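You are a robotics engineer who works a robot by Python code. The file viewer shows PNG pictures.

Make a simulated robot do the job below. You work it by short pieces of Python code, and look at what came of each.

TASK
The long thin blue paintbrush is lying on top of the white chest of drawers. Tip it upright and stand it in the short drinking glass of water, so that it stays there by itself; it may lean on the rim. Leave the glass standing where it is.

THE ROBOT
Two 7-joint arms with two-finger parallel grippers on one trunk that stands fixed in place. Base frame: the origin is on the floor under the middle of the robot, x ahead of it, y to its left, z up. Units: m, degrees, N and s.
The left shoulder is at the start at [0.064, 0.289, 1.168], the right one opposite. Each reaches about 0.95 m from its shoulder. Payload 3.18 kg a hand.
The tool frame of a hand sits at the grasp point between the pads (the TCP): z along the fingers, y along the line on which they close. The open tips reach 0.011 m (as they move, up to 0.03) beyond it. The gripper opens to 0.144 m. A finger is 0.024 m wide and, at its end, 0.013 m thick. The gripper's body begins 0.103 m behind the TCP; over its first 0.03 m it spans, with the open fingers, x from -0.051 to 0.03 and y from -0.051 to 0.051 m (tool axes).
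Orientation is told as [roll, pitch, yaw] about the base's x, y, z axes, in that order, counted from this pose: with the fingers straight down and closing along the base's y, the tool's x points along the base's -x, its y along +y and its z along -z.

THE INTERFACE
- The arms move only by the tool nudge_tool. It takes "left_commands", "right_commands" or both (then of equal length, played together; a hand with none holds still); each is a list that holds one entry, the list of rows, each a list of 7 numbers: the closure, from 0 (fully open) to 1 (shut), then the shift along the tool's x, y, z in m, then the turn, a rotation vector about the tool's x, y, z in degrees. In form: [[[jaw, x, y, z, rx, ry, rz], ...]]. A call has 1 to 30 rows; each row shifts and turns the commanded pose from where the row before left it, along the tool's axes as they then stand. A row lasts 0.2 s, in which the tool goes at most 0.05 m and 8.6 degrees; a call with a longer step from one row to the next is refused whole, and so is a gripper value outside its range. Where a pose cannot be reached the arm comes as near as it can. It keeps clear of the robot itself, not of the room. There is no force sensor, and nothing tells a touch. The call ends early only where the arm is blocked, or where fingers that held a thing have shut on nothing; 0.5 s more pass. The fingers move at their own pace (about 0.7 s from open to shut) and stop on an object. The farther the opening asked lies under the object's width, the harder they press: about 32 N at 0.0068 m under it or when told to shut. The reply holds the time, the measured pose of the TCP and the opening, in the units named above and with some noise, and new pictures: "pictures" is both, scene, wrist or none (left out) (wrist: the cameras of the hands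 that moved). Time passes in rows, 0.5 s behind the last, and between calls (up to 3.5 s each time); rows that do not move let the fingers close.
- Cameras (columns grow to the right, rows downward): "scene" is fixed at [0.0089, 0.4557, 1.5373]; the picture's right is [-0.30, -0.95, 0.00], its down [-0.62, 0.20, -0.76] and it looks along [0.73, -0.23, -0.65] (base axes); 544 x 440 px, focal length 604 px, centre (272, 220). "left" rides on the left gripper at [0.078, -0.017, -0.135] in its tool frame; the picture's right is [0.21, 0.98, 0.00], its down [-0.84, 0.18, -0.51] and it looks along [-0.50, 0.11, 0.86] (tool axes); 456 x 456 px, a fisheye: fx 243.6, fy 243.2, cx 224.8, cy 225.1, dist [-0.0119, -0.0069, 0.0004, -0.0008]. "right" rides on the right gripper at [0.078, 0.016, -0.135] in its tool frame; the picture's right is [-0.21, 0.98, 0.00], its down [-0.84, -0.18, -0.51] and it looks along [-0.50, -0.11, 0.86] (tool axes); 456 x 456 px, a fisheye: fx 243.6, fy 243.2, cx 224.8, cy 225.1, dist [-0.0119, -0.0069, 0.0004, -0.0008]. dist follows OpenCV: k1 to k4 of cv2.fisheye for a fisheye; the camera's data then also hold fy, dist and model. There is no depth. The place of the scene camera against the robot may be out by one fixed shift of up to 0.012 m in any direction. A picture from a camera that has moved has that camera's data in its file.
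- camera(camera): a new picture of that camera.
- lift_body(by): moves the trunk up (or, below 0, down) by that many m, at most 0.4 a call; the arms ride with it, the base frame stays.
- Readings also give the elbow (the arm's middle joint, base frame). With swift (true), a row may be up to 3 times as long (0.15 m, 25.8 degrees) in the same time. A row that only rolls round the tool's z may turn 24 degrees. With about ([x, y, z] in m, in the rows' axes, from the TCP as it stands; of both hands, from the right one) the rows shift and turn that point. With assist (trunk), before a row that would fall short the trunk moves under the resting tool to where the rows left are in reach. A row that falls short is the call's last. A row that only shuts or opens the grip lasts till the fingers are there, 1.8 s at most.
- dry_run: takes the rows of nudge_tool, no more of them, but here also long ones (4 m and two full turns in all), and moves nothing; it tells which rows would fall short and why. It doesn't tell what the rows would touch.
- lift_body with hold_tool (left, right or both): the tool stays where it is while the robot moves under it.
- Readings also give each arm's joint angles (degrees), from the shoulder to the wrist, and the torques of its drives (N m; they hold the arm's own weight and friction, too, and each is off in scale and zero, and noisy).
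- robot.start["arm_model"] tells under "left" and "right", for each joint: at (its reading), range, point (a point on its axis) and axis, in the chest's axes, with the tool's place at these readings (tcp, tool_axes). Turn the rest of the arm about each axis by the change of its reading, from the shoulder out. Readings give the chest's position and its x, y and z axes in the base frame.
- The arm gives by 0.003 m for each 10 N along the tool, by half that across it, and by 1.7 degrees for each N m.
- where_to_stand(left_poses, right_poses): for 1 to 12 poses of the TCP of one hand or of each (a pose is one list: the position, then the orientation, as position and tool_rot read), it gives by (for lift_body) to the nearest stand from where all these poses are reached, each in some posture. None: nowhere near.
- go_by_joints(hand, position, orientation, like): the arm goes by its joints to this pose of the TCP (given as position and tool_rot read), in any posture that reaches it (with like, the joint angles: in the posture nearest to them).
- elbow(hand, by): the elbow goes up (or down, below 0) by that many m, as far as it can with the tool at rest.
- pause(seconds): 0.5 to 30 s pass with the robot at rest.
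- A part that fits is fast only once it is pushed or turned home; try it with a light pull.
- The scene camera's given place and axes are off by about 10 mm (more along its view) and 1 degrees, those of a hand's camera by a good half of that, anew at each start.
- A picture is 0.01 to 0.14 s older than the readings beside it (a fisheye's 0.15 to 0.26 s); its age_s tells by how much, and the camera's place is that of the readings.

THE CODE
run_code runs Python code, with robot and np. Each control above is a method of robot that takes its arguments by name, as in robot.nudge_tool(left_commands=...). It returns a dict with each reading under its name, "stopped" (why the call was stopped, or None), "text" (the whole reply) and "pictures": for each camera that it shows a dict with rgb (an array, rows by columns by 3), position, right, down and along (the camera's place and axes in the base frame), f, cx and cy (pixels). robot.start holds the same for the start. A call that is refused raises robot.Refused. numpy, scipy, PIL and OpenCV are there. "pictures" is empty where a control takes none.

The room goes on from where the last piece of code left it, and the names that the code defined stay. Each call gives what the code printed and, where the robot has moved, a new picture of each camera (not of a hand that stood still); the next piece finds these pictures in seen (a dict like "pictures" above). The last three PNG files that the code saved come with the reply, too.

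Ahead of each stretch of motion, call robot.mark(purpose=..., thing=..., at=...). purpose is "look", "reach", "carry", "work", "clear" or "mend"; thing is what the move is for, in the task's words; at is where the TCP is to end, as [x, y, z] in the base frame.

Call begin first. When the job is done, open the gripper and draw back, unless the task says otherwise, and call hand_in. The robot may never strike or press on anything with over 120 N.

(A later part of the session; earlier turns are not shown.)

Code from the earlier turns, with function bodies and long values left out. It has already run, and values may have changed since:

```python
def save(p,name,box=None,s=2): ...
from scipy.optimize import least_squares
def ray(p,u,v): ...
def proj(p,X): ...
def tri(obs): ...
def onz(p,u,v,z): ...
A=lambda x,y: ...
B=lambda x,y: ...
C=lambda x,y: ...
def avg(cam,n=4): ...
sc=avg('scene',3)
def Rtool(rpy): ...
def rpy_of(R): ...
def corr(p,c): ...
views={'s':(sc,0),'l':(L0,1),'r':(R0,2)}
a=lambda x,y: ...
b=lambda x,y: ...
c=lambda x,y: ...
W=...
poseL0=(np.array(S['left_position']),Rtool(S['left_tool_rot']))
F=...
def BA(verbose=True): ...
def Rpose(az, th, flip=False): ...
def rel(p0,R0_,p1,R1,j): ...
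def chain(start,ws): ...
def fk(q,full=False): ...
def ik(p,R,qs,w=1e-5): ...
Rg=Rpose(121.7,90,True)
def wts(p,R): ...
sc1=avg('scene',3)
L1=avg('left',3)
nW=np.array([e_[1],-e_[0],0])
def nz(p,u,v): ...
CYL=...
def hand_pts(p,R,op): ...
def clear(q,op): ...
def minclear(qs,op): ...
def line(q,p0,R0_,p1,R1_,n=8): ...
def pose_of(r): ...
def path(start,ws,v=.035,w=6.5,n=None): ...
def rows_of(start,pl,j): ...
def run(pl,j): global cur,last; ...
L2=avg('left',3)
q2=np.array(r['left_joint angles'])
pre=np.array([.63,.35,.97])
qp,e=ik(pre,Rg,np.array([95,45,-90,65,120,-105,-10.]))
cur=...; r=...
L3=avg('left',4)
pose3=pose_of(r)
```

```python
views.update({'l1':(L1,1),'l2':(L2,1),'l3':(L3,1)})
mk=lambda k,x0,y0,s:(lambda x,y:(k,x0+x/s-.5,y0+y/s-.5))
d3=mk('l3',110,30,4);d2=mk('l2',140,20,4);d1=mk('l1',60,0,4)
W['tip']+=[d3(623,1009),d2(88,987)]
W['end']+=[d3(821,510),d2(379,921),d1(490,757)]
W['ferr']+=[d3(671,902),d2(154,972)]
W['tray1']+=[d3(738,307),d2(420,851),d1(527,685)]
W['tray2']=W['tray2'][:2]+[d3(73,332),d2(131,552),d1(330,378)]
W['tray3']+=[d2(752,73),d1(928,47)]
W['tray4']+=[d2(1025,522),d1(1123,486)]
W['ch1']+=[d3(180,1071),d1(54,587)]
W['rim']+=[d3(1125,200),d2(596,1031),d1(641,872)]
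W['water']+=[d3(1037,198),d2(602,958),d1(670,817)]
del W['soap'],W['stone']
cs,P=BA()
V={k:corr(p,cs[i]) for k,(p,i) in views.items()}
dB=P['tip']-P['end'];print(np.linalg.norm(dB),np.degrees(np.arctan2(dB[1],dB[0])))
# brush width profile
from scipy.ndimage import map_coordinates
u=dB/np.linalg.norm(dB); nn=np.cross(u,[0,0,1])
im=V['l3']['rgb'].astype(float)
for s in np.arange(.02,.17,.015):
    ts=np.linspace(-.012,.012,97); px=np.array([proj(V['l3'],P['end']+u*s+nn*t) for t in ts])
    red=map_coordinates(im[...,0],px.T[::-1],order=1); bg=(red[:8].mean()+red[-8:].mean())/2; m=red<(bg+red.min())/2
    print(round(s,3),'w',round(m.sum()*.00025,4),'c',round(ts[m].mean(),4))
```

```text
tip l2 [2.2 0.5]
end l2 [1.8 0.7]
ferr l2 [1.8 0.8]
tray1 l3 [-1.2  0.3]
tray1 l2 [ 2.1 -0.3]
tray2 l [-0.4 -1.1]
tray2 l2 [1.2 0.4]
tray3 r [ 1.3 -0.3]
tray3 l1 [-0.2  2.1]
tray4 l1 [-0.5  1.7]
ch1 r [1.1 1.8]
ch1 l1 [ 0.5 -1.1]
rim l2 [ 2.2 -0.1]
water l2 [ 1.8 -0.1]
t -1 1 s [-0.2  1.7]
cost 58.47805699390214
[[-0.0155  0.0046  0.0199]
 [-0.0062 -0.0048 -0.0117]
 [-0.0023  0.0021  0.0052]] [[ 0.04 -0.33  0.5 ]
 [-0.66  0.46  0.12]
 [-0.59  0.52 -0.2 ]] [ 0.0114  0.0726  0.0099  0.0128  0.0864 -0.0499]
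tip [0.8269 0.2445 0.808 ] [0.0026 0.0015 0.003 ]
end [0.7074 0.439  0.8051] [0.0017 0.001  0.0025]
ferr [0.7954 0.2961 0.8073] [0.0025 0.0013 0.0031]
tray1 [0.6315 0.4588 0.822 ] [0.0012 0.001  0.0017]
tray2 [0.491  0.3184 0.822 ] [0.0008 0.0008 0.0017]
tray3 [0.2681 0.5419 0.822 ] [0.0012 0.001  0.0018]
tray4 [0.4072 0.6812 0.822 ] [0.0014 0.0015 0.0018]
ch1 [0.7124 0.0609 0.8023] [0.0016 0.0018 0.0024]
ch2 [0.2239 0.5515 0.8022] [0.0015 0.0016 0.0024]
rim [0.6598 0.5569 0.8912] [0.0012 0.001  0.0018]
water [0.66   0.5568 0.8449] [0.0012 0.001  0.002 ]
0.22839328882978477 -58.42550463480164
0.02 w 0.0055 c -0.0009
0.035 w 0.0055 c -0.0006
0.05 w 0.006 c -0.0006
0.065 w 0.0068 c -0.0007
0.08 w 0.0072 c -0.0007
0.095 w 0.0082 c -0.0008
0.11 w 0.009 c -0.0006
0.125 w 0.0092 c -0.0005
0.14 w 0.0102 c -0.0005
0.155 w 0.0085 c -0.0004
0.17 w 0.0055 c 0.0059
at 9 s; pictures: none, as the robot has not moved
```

```python
def BA2(show=True):
    names=list(W); lv=[k for k in views if k[0]=='l']; nl=len(lv)
    X0=np.concatenate([tri([(views[o[0]][0],o[1],o[2]) for o in W[n]])[0] for n in names]); o0=27+6*nl
    def unpack(x):
        cs=x[:18].reshape(3,6); V={k:corr(p,cs[i]) for k,(p,i) in views.items()}
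        for k in V:
            i=views[k][1]; V[k]['f']=V[k]['f']*(1+x[24+i])
            if i: V[k]['fy']=V[k]['fy']*(1+x[24+i])
        for i,k in enumerate(lv): V[k]=corr(V[k],x[27+6*i:33+6*i])
        return cs,x[18:24],V,dict(zip(names,x[o0:].reshape(-1,3)))
    def res(x,rep=False):
        cs,g,V,P=unpack(x); r=[]
        for n in names:
            for o in W[n]:
                e=proj(V[o[0]],P[n])-o[1:]; r+=list(e/(0.9 if o[0]=='r' else .5))
                if rep and np.abs(e).max()>1: print(n,o[0],e.round(1))
        for (t,R),k,sx,sy,o in F:
            q=g[:3] if k=='t' else g[3:]; cam=V[o[0]]
            if o[0]=='l': cam=dict(corr(views['l'][0],cs[1]),f=cam['f'],fy=cam['fy'])
            e=proj(cam,t+R@(q*[sx,sy,1]))-o[1:]; r+=list(e/(1.5 if o[0]=='s' else .8))
        r+=list(cs[0,:3]/.012)+list(cs[0,3:]/.015)+list(x[24:27]/.004)
        for i in(1,2): r+=list(cs[i,:3]/.006)+list(cs[i,3:]/.009)
        for i in range(nl): r+=list(x[27+6*i:30+6*i]/.001)+list(x[30+6*i:33+6*i]/.004)
        r+=list((g[:3]-[.012,.072,.011])/[.001,.0005,.0005])
        for u,v in[('tray1','tray2'),('tray1','tray3'),('tray1','tray4'),('ch1','ch2')]: r.append((P[u][2]-P[v][2])/.0003)
        for u,h in(('tip',.006),('end',.002),('ferr',.005)): r.append((P[u][2]-P['ch1'][2]-h)/.0015)
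        r+=list((P['rim'][:2]-P['water'][:2])/.001)
        return np.array(r)
    s=least_squares(res,np.r_[np.zeros(18),.012,.072,.011,.012,.085,-.04,np.zeros(3+6*nl),X0],loss='soft_l1',x_scale=.01)
    x=s.x; sd=np.sqrt(np.diag(np.linalg.inv(s.jac.T@s.jac))); res(x,True); cs,g,V,P=unpack(x)
    print('cost',s.cost);print(cs[:,:3].round(4),np.degrees(cs[:,3:]).round(2),g.round(4),x[24:27].round(4))
    for i,k in enumerate(lv): print(k,x[27+6*i:30+6*i].round(4),np.degrees(x[30+6*i:33+6*i]).round(2))
    for i,n in enumerate(names): print(n,P[n].round(4),sd[o0+3*i:o0+3+3*i].round(4))
    return cs,P,V,x[24:27]
cs,P,V,fs=BA2()
dB=P['tip']-P['end'];u=dB/np.linalg.norm(dB);G=P['end']+u*.082;print(G)
ws=[([G[0],G[1],.88],Rg,.7),([G[0],G[1],.83],Rg,.7),([G[0]-.01,G[1],.90],Rg,.7),([.68,.40,1.0],Rpose(110,65,True),.7),([.66,.48,1.06],Rpose(90,35,True),.7),([.66,.56,1.07],Rpose(70,12,True),.7),([.66,.55,.97],Rpose(70,12,True),.7),([.67,.60,.945],Rpose(70,41,True),.7)]
print(robot.dry_run(left_commands=[chain(cur,ws)])['text'])
q=np.array(r['left_joint angles']);pp_=cur
for p,R,_ in ws:
    qs=line(q,*pp_,p,R,6);q=qs[-1];pp_=(np.array(p),R);print(q.round(0),minclear(qs,.04))
```

```text
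tray3 r [ 1.3 -0.4]
ch1 r [1.2 1.4]
cost 28.881391589269953
[[-0.0163  0.0032  0.0207]
 [-0.006  -0.0048 -0.0102]
 [-0.0018  0.0019  0.0073]] [[-0.19 -0.25  0.49]
 [-0.48  0.43  0.21]
 [-0.43  0.36 -0.27]] [ 0.0112  0.0723  0.011   0.0125  0.0862 -0.0484] [ 0.0003 -0.0011 -0.003 ]
l [ 0.0001 -0.0001 -0.0004] [ 0.08 -0.05  0.09]
l1 [-0.0001  0.      0.0007] [-0.09  0.02  0.41]
l2 [ 0.0004 -0.0003 -0.0006] [ 0.    0.44 -0.36]
l3 [-0.0004 -0.0002  0.0008] [ 0.04 -0.13 -0.09]
tip [0.8247 0.2443 0.8061] [0.0034 0.0021 0.0033]
end [0.7072 0.4388 0.8013] [0.0024 0.0016 0.003 ]
ferr [0.794  0.2956 0.8047] [0.0032 0.0019 0.0033]
tray1 [0.6308 0.4588 0.8196] [0.002  0.0015 0.0024]
tray2 [0.49   0.3183 0.8196] [0.0016 0.0013 0.0024]
tray3 [0.2659 0.5431 0.8196] [0.0017 0.0014 0.0024]
tray4 [0.4058 0.6827 0.8196] [0.0017 0.0019 0.0024]
ch1 [0.7106 0.0606 0.7996] [0.0028 0.0026 0.0031]
ch2 [0.2216 0.5527 0.7996] [0.0021 0.0019 0.0031]
rim [0.6595 0.5568 0.8884] [0.0019 0.0015 0.0023]
water [0.6597 0.5569 0.8416] [0.002  0.0016 0.0025]
[0.7496056  0.36866011 0.8030269 ]
every row is in reach
[  91.   21.  -91.   30.  124. -105.  -16.] {'glass': 0.131, 'bottle': 0.024, 'spray': 0.004, 'jug': 0.235, 'jughandle': 0.215, 'sponge': 0.099, 'soap': 0.134, 'shelf': 0.092, 'wall': 0.133, 'top': 0.05, 'rhand': 0.157}
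[ 87.  19. -92.  26. 121. -99. -21.] {'glass': 0.091, 'bottle': 0.024, 'spray': 0.004, 'jug': 0.248, 'jughandle': 0.213, 'sponge': 0.094, 'soap': 0.17, 'shelf': 0.157, 'wall': 0.133, 'top': -0.0, 'rhand': 0.148}
[  93.   25.  -92.   39.  125. -107.  -11.] {'glass': 0.099, 'bottle': 0.024, 'spray': 0.005, 'jug': 0.247, 'jughandle': 0.212, 'sponge': 0.097, 'soap': 0.177, 'shelf': 0.133, 'wall': 0.134, 'top': 0.012, 'rhand': 0.156}
[ 105.   25. -105.   52.  136. -135.    3.] {'glass': 0.121, 'bottle': 0.033, 'spray': 0.021, 'jug': 0.257, 'jughandle': 0.228, 'sponge': 0.117, 'soap': 0.163, 'shelf': 0.068, 'wall': 0.146, 'top': 0.086, 'rhand': 0.164}
[ 111.   31. -115.   74.  125. -148.    2.] {'glass': 0.127, 'bottle': 0.068, 'spray': 0.088, 'jug': 0.191, 'jughandle': 0.168, 'sponge': 0.226, 'soap': 0.176, 'shelf': 0.072, 'wall': 0.133, 'top': 0.178, 'rhand': 0.158}
[ 108.   47. -117.   96.   83. -141.  -11.] {'glass': 0.148, 'bottle': 0.081, 'spray': 0.126, 'jug': 0.141, 'jughandle': 0.124, 'sponge': 0.263, 'soap': 0.206, 'shelf': 0.098, 'wall': 0.08, 'top': 0.236, 'rhand': 0.158}
[  98.   43. -120.   91.   79. -137.   -4.] {'glass': 0.064, 'bottle': 0.079, 'spray': 0.159, 'jug': 0.113, 'jughandle': 0.077, 'sponge': 0.179, 'soap': 0.109, 'shelf': 0.135, 'wall': 0.081, 'top': 0.142, 'rhand': 0.176}
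[ 101.   53. -110.   84.   82. -107.  -39.] {'glass': 0.036, 'bottle': 0.076, 'spray': 0.161, 'jug': 0.09, 'jughandle': 0.06, 'sponge': 0.191, 'soap': 0.116, 'shelf': 0.146, 'wall': 0.046, 'top': 0.116, 'rhand': 0.19}
at 9 s; pictures: scene
```

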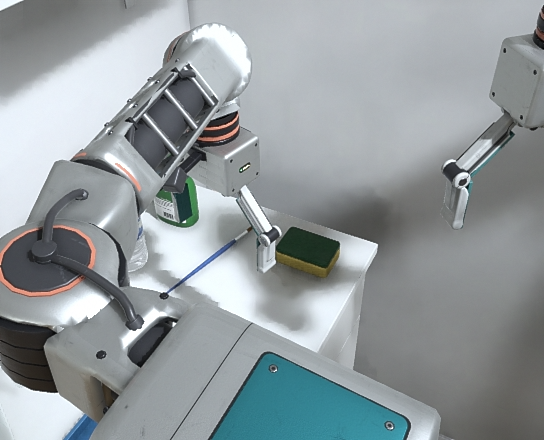

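```python
CYL['spray']=(.885,.368,.04,1.025);CYL['glass']=(.6595,.5568,.041,.889)
Rg=Rpose(121.3,90,True)
robot.mark(purpose='reach',thing='blue paintbrush',at=[float(G[0]),float(G[1]),.83])
pl=path(cur,[([G[0]-.03,G[1]-.008,.915],Rg),([G[0],G[1],.865],Rg)],v=.028)
r=run(pl,np.minimum(.8,np.arange(1,len(pl)+1)*.2))
```

```text
off [-0.0002  0.0003  0.0005] 0.22
time_s: 10.9
left_position: [0.7494, 0.369, 0.8655]
left_tool_rot: [-0.2, 0.0, -58.8]
left_opening: 0.0285
left_joint angles: [89.3, 21.1, -89.2, 30.1, 121.3, -104.0, -17.2]
left_joint torques: [29.28, 0.28, 5.79, -0.29, -0.07, 0.11, 0.12]
left_elbow: [0.4122, 0.3888, 1.1429]
left joints allow a turn about the tool's z of: [150.0, -190.0]
trunk travel left (down, up): [-0.25, 0.12]
chest position: [0.0445, 0.0004, 1.1694]
chest axes: [[0.9977, 0.0, -0.0673], [0.0, 1.0, 0.0], [0.0673, 0.0, 0.9977]]
at 11 s; pictures: scene, left
```

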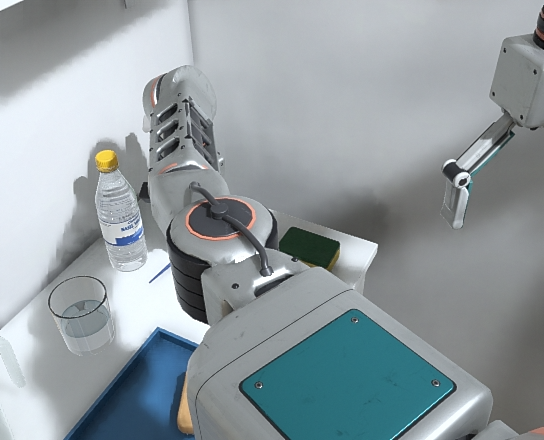

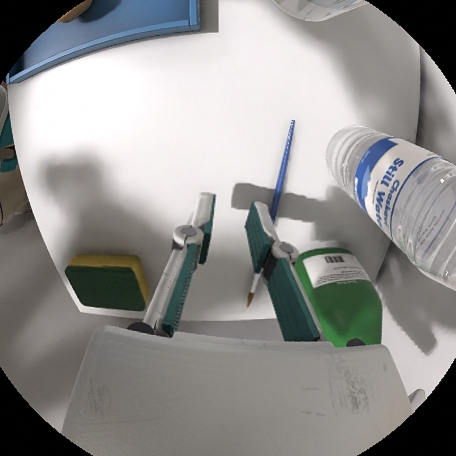

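```python
first=dict(seen)
L4=avg('left',4); sc4=avg('scene',2); R4=avg('right',2); pose4=pose_of(r)
save(L4,'a.png',(140,0,400,330),4);save(sc4,'b.png',(0,140,272,400),4);save(R4,'c.png',(256,130,456,330),5)
print(np.abs(first['left']['rgb'][110:320,230:310].astype(float)-L4['rgb'][110:320,230:310]).max())
```

```text
7.0
at 11 s; pictures: a.png, b.png, c.png
```

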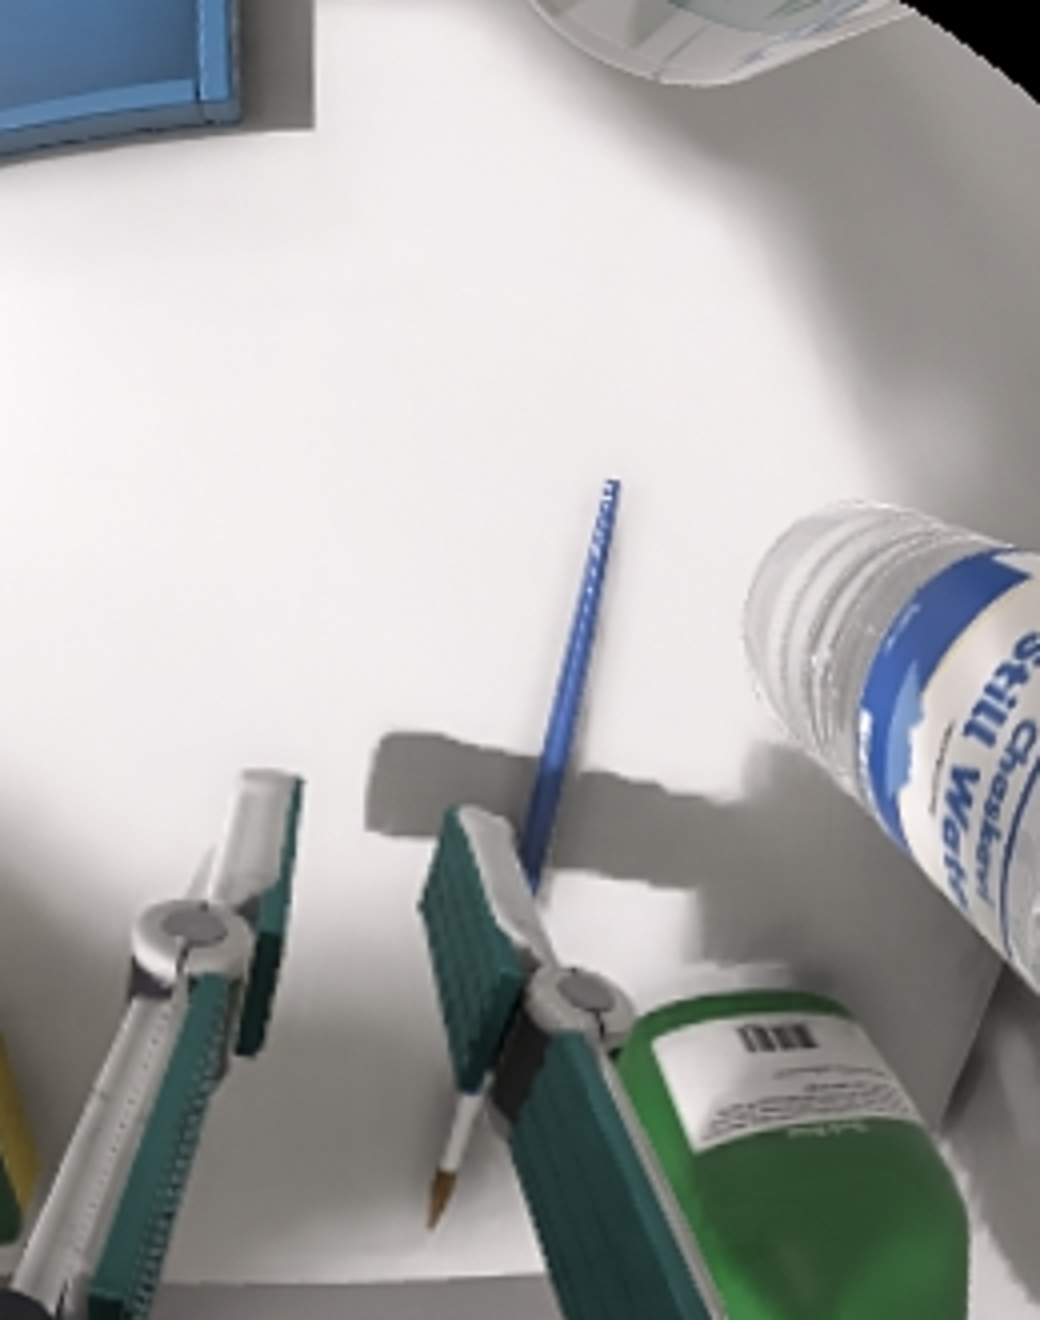

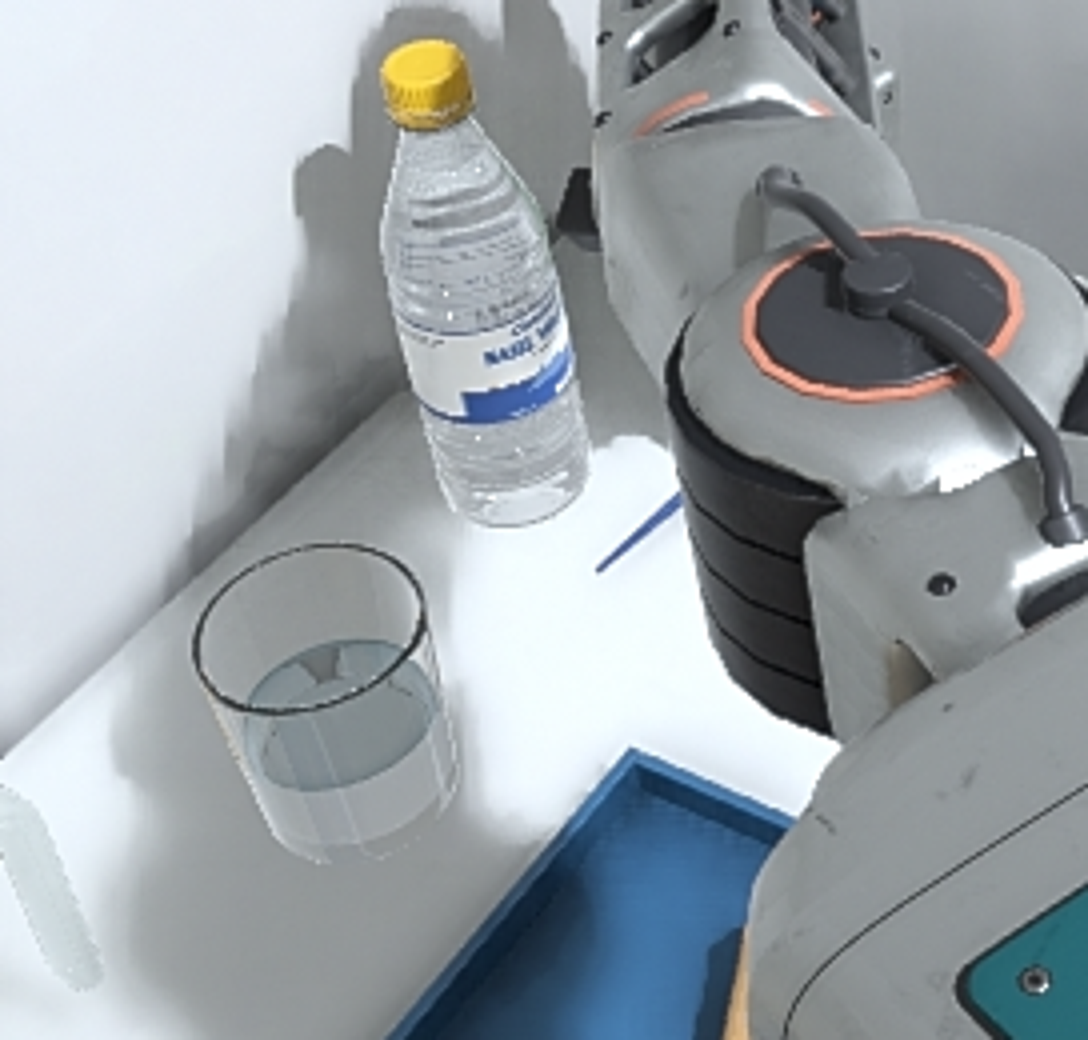

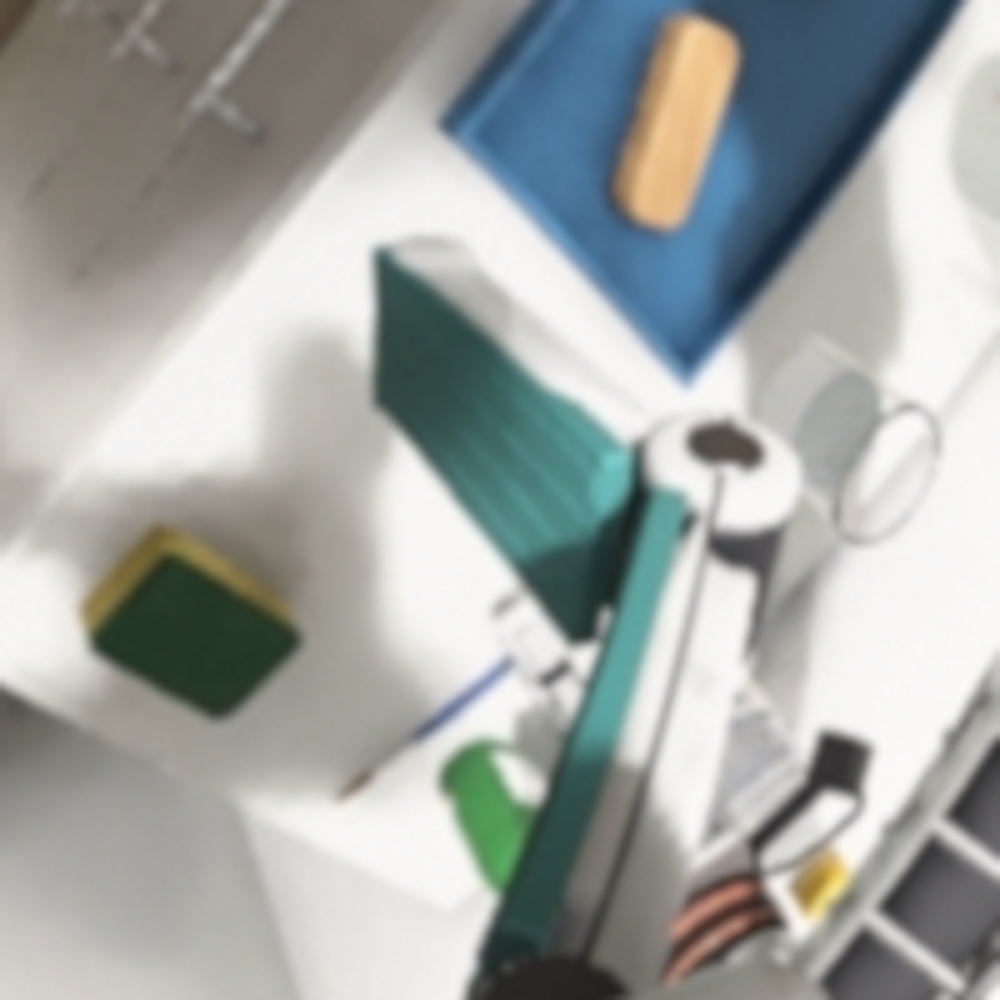

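```python
views['l4']=(L4,1); d4=mk('l4',140,0,4); c4=mk('r',256,130,5)
W['tipN']=[d4(430,1230),c4(337,800)]
W['endN']=[d4(615,479),('s',596/4,140+573/4)]
W['tray1']+=[d4(229,97)]
W['tray2']+=[('l4',7.5,81.5)]
save(L4,'a.png',(0,40,160,340),4)
W['tray2']=W['tray2'][:-1]
cs,P,V,fs=BA2()
ZT=P['ch1'][2]
tipN=onz(V['l4'],*d4(430,1230)[1:],ZT+.006);endN=onz(V['l4'],*d4(615,479)[1:],ZT+.002)
dB=tipN-endN;print(tipN,endN,np.linalg.norm(dB),np.degrees(np.arctan2(dB[1],dB[0])))
def lcam(p):
    q=corr(p,cs[1]);q['f']=q['f']*(1+fs[1]);q['fy']=q['fy']*(1+fs[1]);return q
def toolcam():
    q=lcam(L4);t,R=pose4
    q['position']=R.T@(q['position']-t)
    for k in('right','down','along'):q[k]=R.T@q[k]
    return q
TC=toolcam();print(TC['position'])
for px,x in[((301,778),.0112),((451,808),.0112),((419,905),-.0112)]:
    o,d=ray(TC,*d4(*px)[1:]);print('tip corner',(o+d*(x-o[0])/d[0]).round(4))
print('nozzle',tri([(V['s'],775/4,502/4),(V['l1'],538/5-.5,250+92/5-.5)]),'cap',tri([(V['s'],428/4,640/4),(V['l1'],775/5-.5,250+163/5-.5)]))
print('collar',tri([(V['s'],667/4,562/4),(V['l1'],638/5-.5,250+102/5-.5),(V['l3'],386,332)]),'trigger',tri([(V['s'],752/4,620/4),(V['l1'],603/5-.5,250+24/5-.5)]))
print('bottle base',onz(V['l4'],*d4(743,610)[1:],ZT+.005),onz(V['s'],515/4,140+527/4,ZT+.003))
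print('spray base',onz(V['l4'],*d4(740,988)[1:],ZT+.002),onz(V['l4'],*d4(625,1045)[1:],ZT+.002))
print(robot.camera(camera='scene')['text'])
```

```text
tray1 l3 [-1.   0.2]
tray3 r [ 1.2 -0.4]
ch1 r [1.  1.5]
cost 29.666452781374286
[[-0.0176  0.0027  0.0206]
 [-0.0056 -0.0046 -0.0104]
 [-0.0015  0.0021  0.0073]] [[-0.24 -0.11  0.48]
 [-0.41  0.33  0.24]
 [-0.33  0.26 -0.26]] [ 0.0112  0.0723  0.011   0.0125  0.0862 -0.0486] [ 0.0003 -0.0004 -0.0027]
l [ 0.     -0.0001 -0.0004] [ 0.08 -0.05  0.12]
l1 [-0.0001 -0.0001  0.0008] [-0.07  0.02  0.41]
l2 [ 0.0004 -0.0004 -0.0006] [ 0.02  0.43 -0.37]
l3 [-0.0006 -0.0002  0.0012] [-0.   -0.2  -0.11]
l4 [ 0.0004 -0.0001 -0.0004] [0.02 0.06 0.03]
tip [0.8241 0.2432 0.8057] [0.0029 0.0017 0.0031]
end [0.707  0.4379 0.8008] [0.0019 0.0013 0.0029]
ferr [0.7935 0.2946 0.8042] [0.0026 0.0015 0.0031]
tray1 [0.6307 0.4579 0.819 ] [0.0013 0.0011 0.002 ]
tray2 [0.4897 0.3176 0.819 ] [0.0013 0.0011 0.002 ]
tray3 [0.2657 0.5431 0.819 ] [0.0016 0.0013 0.002 ]
tray4 [0.4059 0.6825 0.819 ] [0.0015 0.0017 0.002 ]
ch1 [0.71   0.0594 0.7991] [0.0023 0.0022 0.0029]
ch2 [0.2214 0.5528 0.7991] [0.0021 0.0018 0.0029]
rim [0.6597 0.5562 0.8876] [0.0015 0.0012 0.0022]
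water [0.6599 0.5562 0.8407] [0.0016 0.0012 0.0024]
tipN [0.8707 0.2731 0.808 ] [0.0034 0.0025 0.0036]
endN [0.7414 0.4552 0.8002] [0.002  0.0013 0.0037]
[0.8732 0.271  0.8051] [0.7412 0.4551 0.8011] 0.2265674513252069 -54.35941513527812
[ 0.08341309 -0.02531546 -0.1415261 ]
tip corner [ 0.0112 -0.0161  0.0249]
tip corner [0.0112 0.0128 0.0243]
tip corner [-0.0112  0.0122  0.025 ]
nozzle (array([0.8704, 0.3347, 1.0021]), [0.0015, 0.0015]) cap (array([0.807 , 0.4778, 1.0062]), [0.0006, 0.0006])
collar (array([0.8825, 0.3795, 0.9754]), [0.0015, 0.0011, 0.0011]) trigger (array([0.8513, 0.3516, 0.9595]), [0.0003, 0.0003])
bottle base [0.7827 0.4576 0.8041] [0.7763 0.4832 0.8021]
spray base [0.871  0.3947 0.8011] [0.8612 0.3595 0.8011]
taken
at 11 s; pictures: a.png
```

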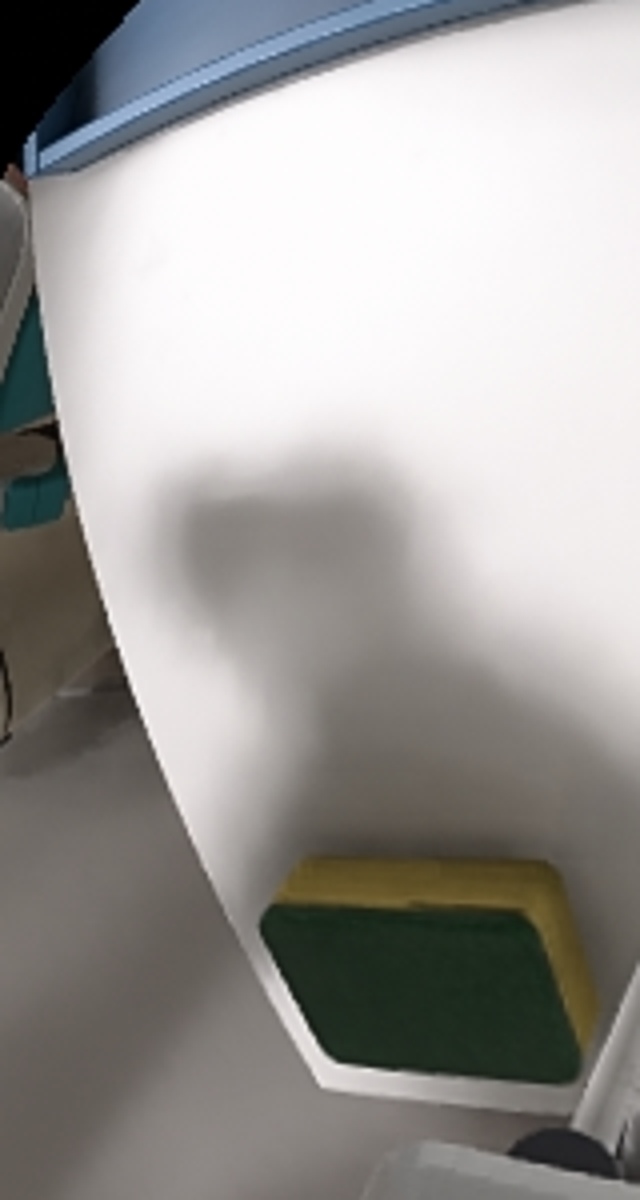

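```python
W['tray2']+=[('l4',24/4-.5,40+177/4-.5)]; W['ch1']+=[('l4',321/4-.5,40+1086/4-.5)]
cs,P,V,fs=BA2(); ZT=P['ch1'][2]; TC=toolcam()
t,R=poseL0
for px in[(50,472),(392,410),(2,320),(368,245)]:
    o,d=ray(V['s'],*a(*px)[1:]);o=R.T@(o-t);d=R.T@d;print('body',(o+d*(.03-o[0])/d[0]).round(3))
for px in[(176,332),(331,342)]:
    o,d=ray(TC,*px);print('protrusion',(o+d*(-.103-o[2])/d[2]).round(3))
for px in[(100,327),(386,346)]:
    o,d=ray(TC,*px);print('body edge',(o+d*(.03-o[0])/d[0]).round(3))
for px in[(195,925),(585,991)]:
    o,d=ray(TC,*d4(*px)[1:]);print('knuckle',(o+d*(.0125-o[0])/d[0]).round(4))
o,d=ray(V['l4'],*d4(240,120)[1:]);k=(P['tray1'][:2]-o[:2])@d[:2]/(d[:2]@d[:2]);print('tray foot',o+k*d)
for v,f_,ps,pxs in[('l3',d3,pose3,[(553,507),(551,574)]),('l4',d4,pose4,[(376,737),(366,828)])]:
    print('shadow',[(ps[1].T@(onz(V[v],*f_(*q)[1:],ZT)-ps[0])).round(4) for q in pxs])
save(L4,'a.png',(160,170,320,290),8);save(sc1,'b.png',(30,215,130,305),10);save(sc,'c.png',(420,140,500,240),10)
```

```text
tray1 l3 [-1.1  0.2]
tray3 r [ 1.3 -0.4]
ch1 r [1.  1.5]
cost 30.01333683463409
[[-0.0176  0.0027  0.0206]
 [-0.0057 -0.0048 -0.0105]
 [-0.0014  0.002   0.0073]] [[-0.24 -0.11  0.49]
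 [-0.45  0.33  0.25]
 [-0.36  0.23 -0.26]] [ 0.0112  0.0723  0.011   0.0126  0.0862 -0.0486] [ 0.0004  0.0001 -0.0029]
l [ 0.     -0.0001 -0.0004] [ 0.1  -0.05  0.11]
l1 [-0.0002 -0.0001  0.0008] [-0.05  0.03  0.41]
l2 [ 0.0003 -0.0004 -0.0005] [ 0.04  0.43 -0.37]
l3 [-0.0006 -0.0001  0.0014] [ 0.01 -0.17 -0.11]
l4 [ 0.0004 -0.0001 -0.0005] [-0.05  0.05  0.06]
tip [0.8249 0.243  0.8049] [0.0026 0.0017 0.0029]
end [0.7075 0.438  0.8002] [0.0018 0.0013 0.0027]
ferr [0.7943 0.2944 0.8034] [0.0024 0.0015 0.0029]
tray1 [0.6309 0.4579 0.8189] [0.0012 0.0011 0.0019]
tray2 [0.4898 0.3177 0.8189] [0.0012 0.001  0.0019]
tray3 [0.2659 0.5431 0.8189] [0.0015 0.0013 0.0019]
tray4 [0.406  0.6826 0.8189] [0.0015 0.0016 0.0019]
ch1 [0.7108 0.0591 0.7983] [0.0018 0.002  0.0026]
ch2 [0.2214 0.553  0.7983] [0.002  0.0018 0.0026]
rim [0.6598 0.5562 0.8875] [0.0015 0.0012 0.0021]
water [0.6601 0.5562 0.8407] [0.0016 0.0012 0.0023]
tipN [0.8709 0.2728 0.8084] [0.0033 0.0024 0.0035]
endN [0.7418 0.4552 0.7998] [0.0019 0.0013 0.0033]
body [ 0.03   0.049 -0.111]
body [ 0.03  -0.047 -0.11 ]
body [ 0.03   0.047 -0.16 ]
body [ 0.03  -0.048 -0.165]
protrusion [ 0.024 -0.026 -0.103]
protrusion [ 0.024  0.024 -0.103]
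body edge [ 0.03  -0.046 -0.11 ]
body edge [ 0.03   0.042 -0.111]
knuckle [ 0.0125 -0.0291 -0.0326]
knuckle [ 0.0125  0.0262 -0.0326]
tray foot [0.6310014  0.45815646 0.79974812]
shadow [array([0.0112, 0.0231, 0.1733]), array([-0.0119,  0.0281,  0.1733])]
shadow [array([0.0066, 0.0018, 0.0672]), array([-0.0168,  0.0047,  0.0672])]
at 11 s; pictures: a.png, b.png, c.png
```

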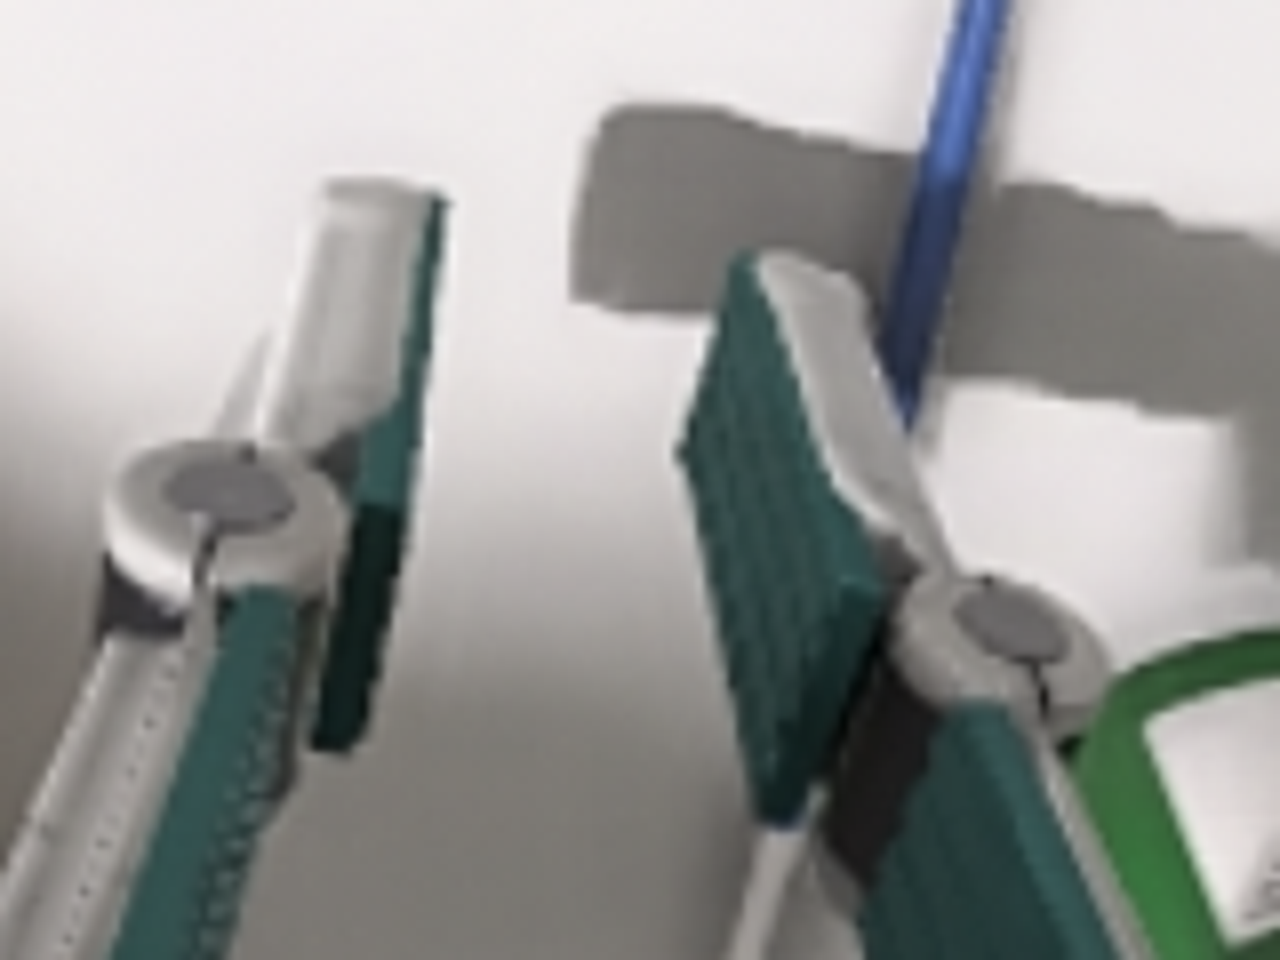

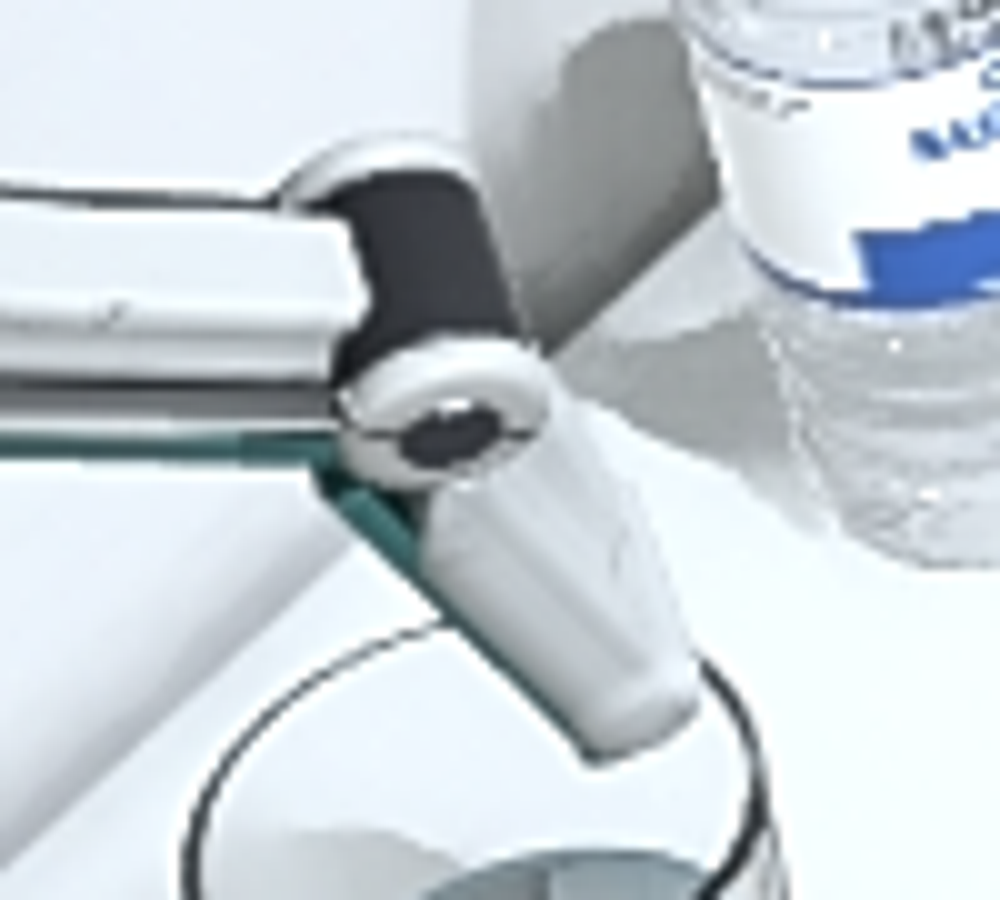

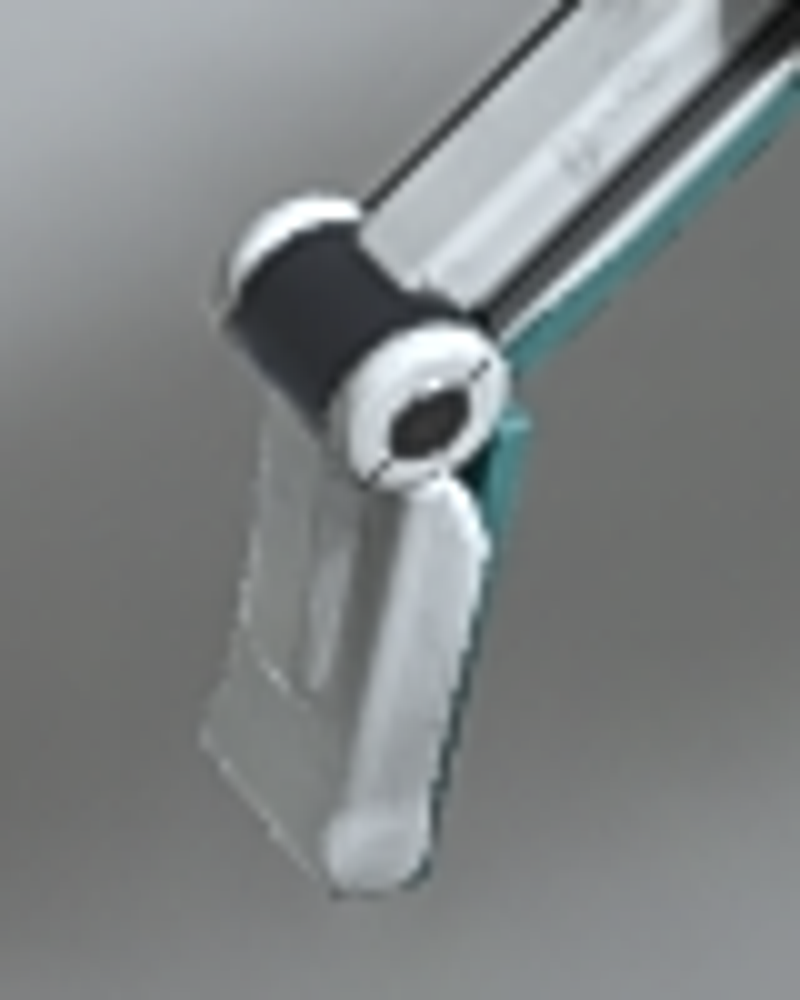

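```python
tipN=onz(V['l4'],*d4(430,1230)[1:],.805);endN=onz(V['l4'],*d4(615,479)[1:],.801)
u=(tipN-endN)*[1,1,0];u/=np.linalg.norm(u);nB=np.array([-u[1],u[0],0]);az=np.degrees(np.arctan2(-u[1],-u[0]))
G=endN+u*.083-nB*.024;Rg=Rpose(az,90,True);print(G,az)
ws=[([G[0],G[1],.84],Rg,.5),([G[0],G[1],.82],Rg,.5)]
dr=robot.dry_run(left_commands=[chain(cur,ws)])['text'];print(dr)
if 'every row' in dr:
    robot.mark(purpose='reach',thing='blue paintbrush',at=[float(G[0]),float(G[1]),.826])
    pl=path(cur,[([G[0]-.003,G[1]-.001,.852],Rg),([G[0],G[1],.839],Rg)],n=5)
    r=run(pl,.515)
    L5=avg('left',4);pose5=pose_of(r);save(L5,'a.png',(140,110,340,320),6)
```

```text
[0.7703798  0.37356931 0.801     ] 125.65488286427521
left hand would fall short: row 1 (row 1: the arm is stretched; short by 0.018 m and 2.0 degrees; the last pose is in reach with the trunk moved by -0.15 m; with assist the robot looks for a place from which the rows are in reach)
at 11 s; pictures: scene
```

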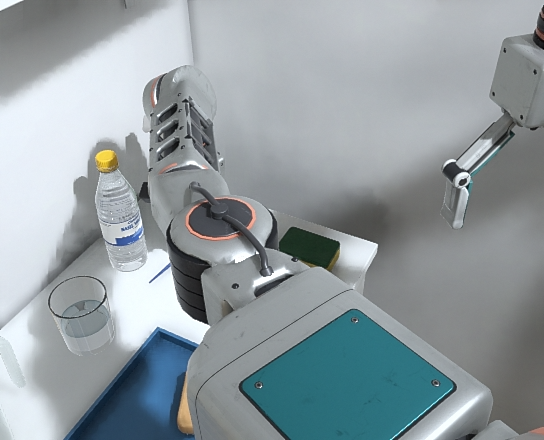

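```python
eW=np.array([-nW[1],nW[0],0])
for px in[(188,2),(205,185)]:
    o,d=ray(V['s'],*px);X=o+d*(1.0-o@nW)/(d@nW);print('corner',X.round(3),round(X@eW,3))
for px in[(622,512),(430,395),(230,272)]:
    X=onz(V['r'],*c(*px)[1:],0);print('skirting',X,round(X@eW,3))
print('right elbow e',np.array([.3635,-.2549,0])@eW)
for p in([G[0],G[1],.825],[G[0]-.01,G[1],.825],[G[0]-.015,G[1],.825],[G[0]-.02,G[1],.825]):
    print(p,robot.dry_run(left_commands=[chain(cur,[(p,Rg,.5)])])['text'],wts(p,Rg), ik(np.array(p),Rg,np.array(r['left_joint angles']))[0].round(0))
for p,az_,th in[([.66,.556,1.07],70,12),([.66,.55,.96],70,12),([.67,.60,.945],70,41)]: print(wts(p,Rpose(az_,th,True)))
```

```text
corner [1.129 0.279 1.102] -0.594
corner [1.126 0.282 0.682] -0.59
skirting [0.9266 0.0453 0.    ] -0.618
skirting [ 0.6225 -0.25    0.    ] -0.615
skirting [ 0.2864 -0.5568 -0.    ] -0.598
right elbow e -0.43670203308284794
[np.float64(0.7703798028672556), np.float64(0.3735693117654747), 0.825] left hand would fall short: row 1 (row 1: the arm is stretched; short by 0.026 m and 2.0 degrees; the last pose is in reach with the trunk moved by -0.15 m; with assist the robot looks for a place from which the rows are in reach) by: -0.2 [ 86.  12. -87.  10. 117. -98. -26.]
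[np.float64(0.7603798028672556), np.float64(0.3735693117654747), 0.825] left hand would fall short: row 1 (row 1: the arm is stretched; short by 0.011 m and 1.0 degrees; the last pose is in reach with the trunk moved by -0.1 m; with assist the robot looks for a place from which the rows are in reach) by: -0.2 [ 86.  12. -88.  10. 118. -99. -26.]
[np.float64(0.7553798028672556), np.float64(0.3735693117654747), 0.825] every row is in reach by: -0.2 [ 86.  12. -89.  10. 119. -99. -25.]
[np.float64(0.7503798028672556), np.float64(0.3735693117654747), 0.825] every row is in reach by: -0.2 [ 86.  18. -90.  23. 120. -99. -19.]
by: 0.0
by: 0.0
by: 0.0
at 11 s; pictures: scene
```

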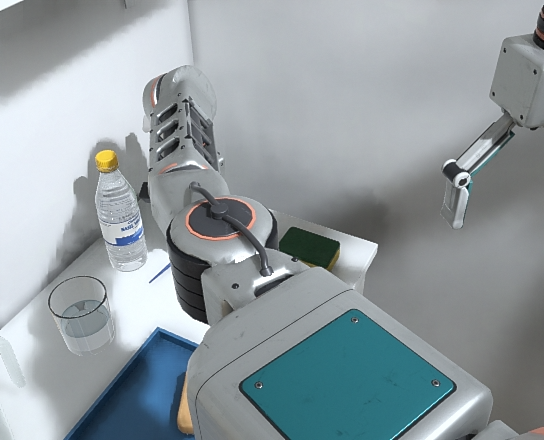

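```python
robot.mark(purpose='reach',thing='blue paintbrush',at=[float(G[0]),float(G[1]),.826])
r=robot.lift_body(by=-.18,hold_tool='left');print(r['text'])
cur=pose_of(r);cp=np.array(r['chest position']);cR=np.array(r['chest axes']).T
ws=[([G[0],G[1],.84],Rg,.7),([G[0],G[1],.82],Rg,.7),([G[0]-.03,G[1]-.01,.90],Rg,.7),([.68,.40,1.0],Rpose(110,65,True),.7),([.66,.48,1.06],Rpose(85,35,True),.7),([.66,.56,1.07],Rpose(65,12,True),.7),([.66,.55,.97],Rpose(65,12,True),.7),([.67,.60,.945],Rpose(65,41,True),.7)]
print(robot.dry_run(left_commands=[chain(cur,ws)])['text'])
q=np.array(r['left_joint angles']);pp_=cur
for p,R,_ in ws:
    qs=line(q,*pp_,p,R,6);q=qs[-1];pp_=(np.array(p),R);print(q.round(0),fk(q,True)[2][3].round(2))
```

```text
time_s: 14.5
left_position: [0.7514, 0.3698, 0.866]
left_tool_rot: [0.2, -0.1, -58.7]
left_opening: 0.0285
left_joint angles: [138.2, 42.3, -88.2, 72.6, 141.3, -128.0, 18.0]
left_joint torques: [25.43, -3.1, 9.95, -0.94, 0.14, -0.02, 0.09]
left_elbow: [0.4521, 0.5104, 1.0406]
right_position: [0.417, 0.0796, 0.9452]
right_tool_rot: [0.1, 2.3, 0.0]
right_opening: 0.1437
right_joint angles: [157.2, -0.7, -81.8, 99.8, -91.6, 110.6, -112.5]
right_joint torques: [12.86, 5.99, 10.01, -7.43, -0.03, 0.0, -0.03]
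right_elbow: [0.4768, -0.2531, 1.1714]
trunk travel left (down, up): [-0.07, 0.3]
chest position: [0.1533, 0.0005, 0.9883]
chest axes: [[0.8108, 0.0, -0.5854], [0.0, 1.0, -0.0001], [0.5854, 0.0001, 0.8108]]
left hand would fall short: row 4, 5, 6, 7 (row 4: joint 1, 5 at its end (1 is at the shoulder); short by 0.035 m and 8.0 degrees; another posture of the arm reaches the last pose; with assist the robot looks for a place from which the rows are in reach)
[ 136.   40.  -88.   67.  138. -125.   17.] [0.46 0.5  1.03]
[ 133.   41.  -87.   68.  135. -123.   16.] [0.46 0.5  1.02]
[ 143.   42.  -91.   73.  147. -131.   25.] [0.45 0.51 1.06]
  ik short 0.6666666666666666 0.005
  ik short 0.8333333333333333 0.015
  ik short 1.0 0.026
[ 168.   34. -122.   76.  162. -143.   15.] [0.42 0.47 1.18]
  ik short 0.16666666666666666 0.023
  ik short 0.3333333333333333 0.022
  ik short 0.5 0.022
  ik short 0.6666666666666666 0.029
  ik short 0.8333333333333333 0.038
  ik short 1.0 0.045
[ 168.   38. -119.   89.  146. -162.    6.] [0.4  0.49 1.17]
  ik short 0.16666666666666666 0.043
  ik short 0.3333333333333333 0.039
  ik short 0.5 0.033
  ik short 0.6666666666666666 0.025
  ik short 0.8333333333333333 0.014
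[ 168.   60. -116.  118.  108. -162.  -12.] [0.33 0.59 1.11]
[ 163.   59. -126.  123.  105. -161.    2.] [0.35 0.59 1.09]
[ 157.   68. -107.  108.  105. -135.  -37.] [0.31 0.62 1.05]
at 15 s; pictures: scene, right
```

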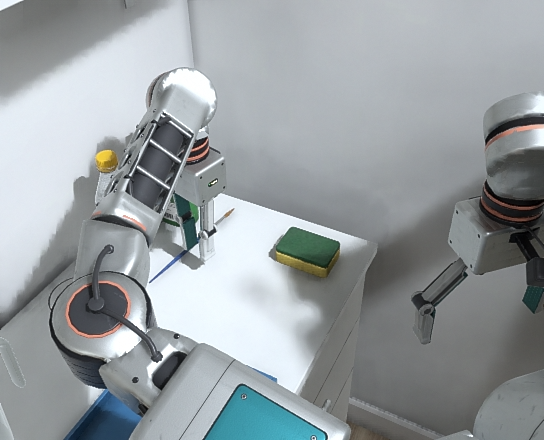

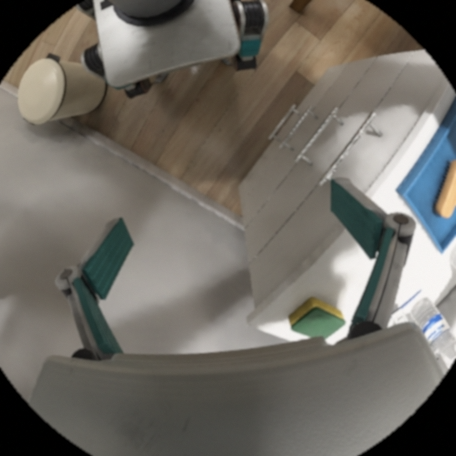

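```python
pl=path(cur,[([G[0]-.003,G[1]-.001,.852],Rg),([G[0],G[1],.839],Rg)],n=5)
r=run(pl,.515)
L5=avg('left',4);sc5=avg('scene',3);pose5=pose_of(r);save(L5,'a.png',(140,110,340,320),6);save(sc5,'b.png',(130,180,260,300),9)
```

```text
off [-0.0016 -0.001   0.    ] 0.32
time_s: 15.9
left_position: [0.7688, 0.3726, 0.839]
left_tool_rot: [-0.1, 0.3, -54.3]
left_opening: 0.07
left_joint angles: [135.3, 40.0, -88.1, 67.5, 137.7, -125.3, 17.6]
left_joint torques: [25.48, -1.75, 9.87, -0.98, -0.07, 0.13, 0.07]
left_elbow: [0.4663, 0.5012, 1.0255]
left joints allow a turn about the tool's z of: [210.0, -180.0]
trunk travel left (down, up): [-0.07, 0.3]
chest position: [0.1531, 0.0005, 0.9883]
chest axes: [[0.8109, -0.0001, -0.5853], [0.0, 1.0, -0.0001], [0.5853, 0.0, 0.8109]]
at 16 s; pictures: scene, left, a.png, b.png
```

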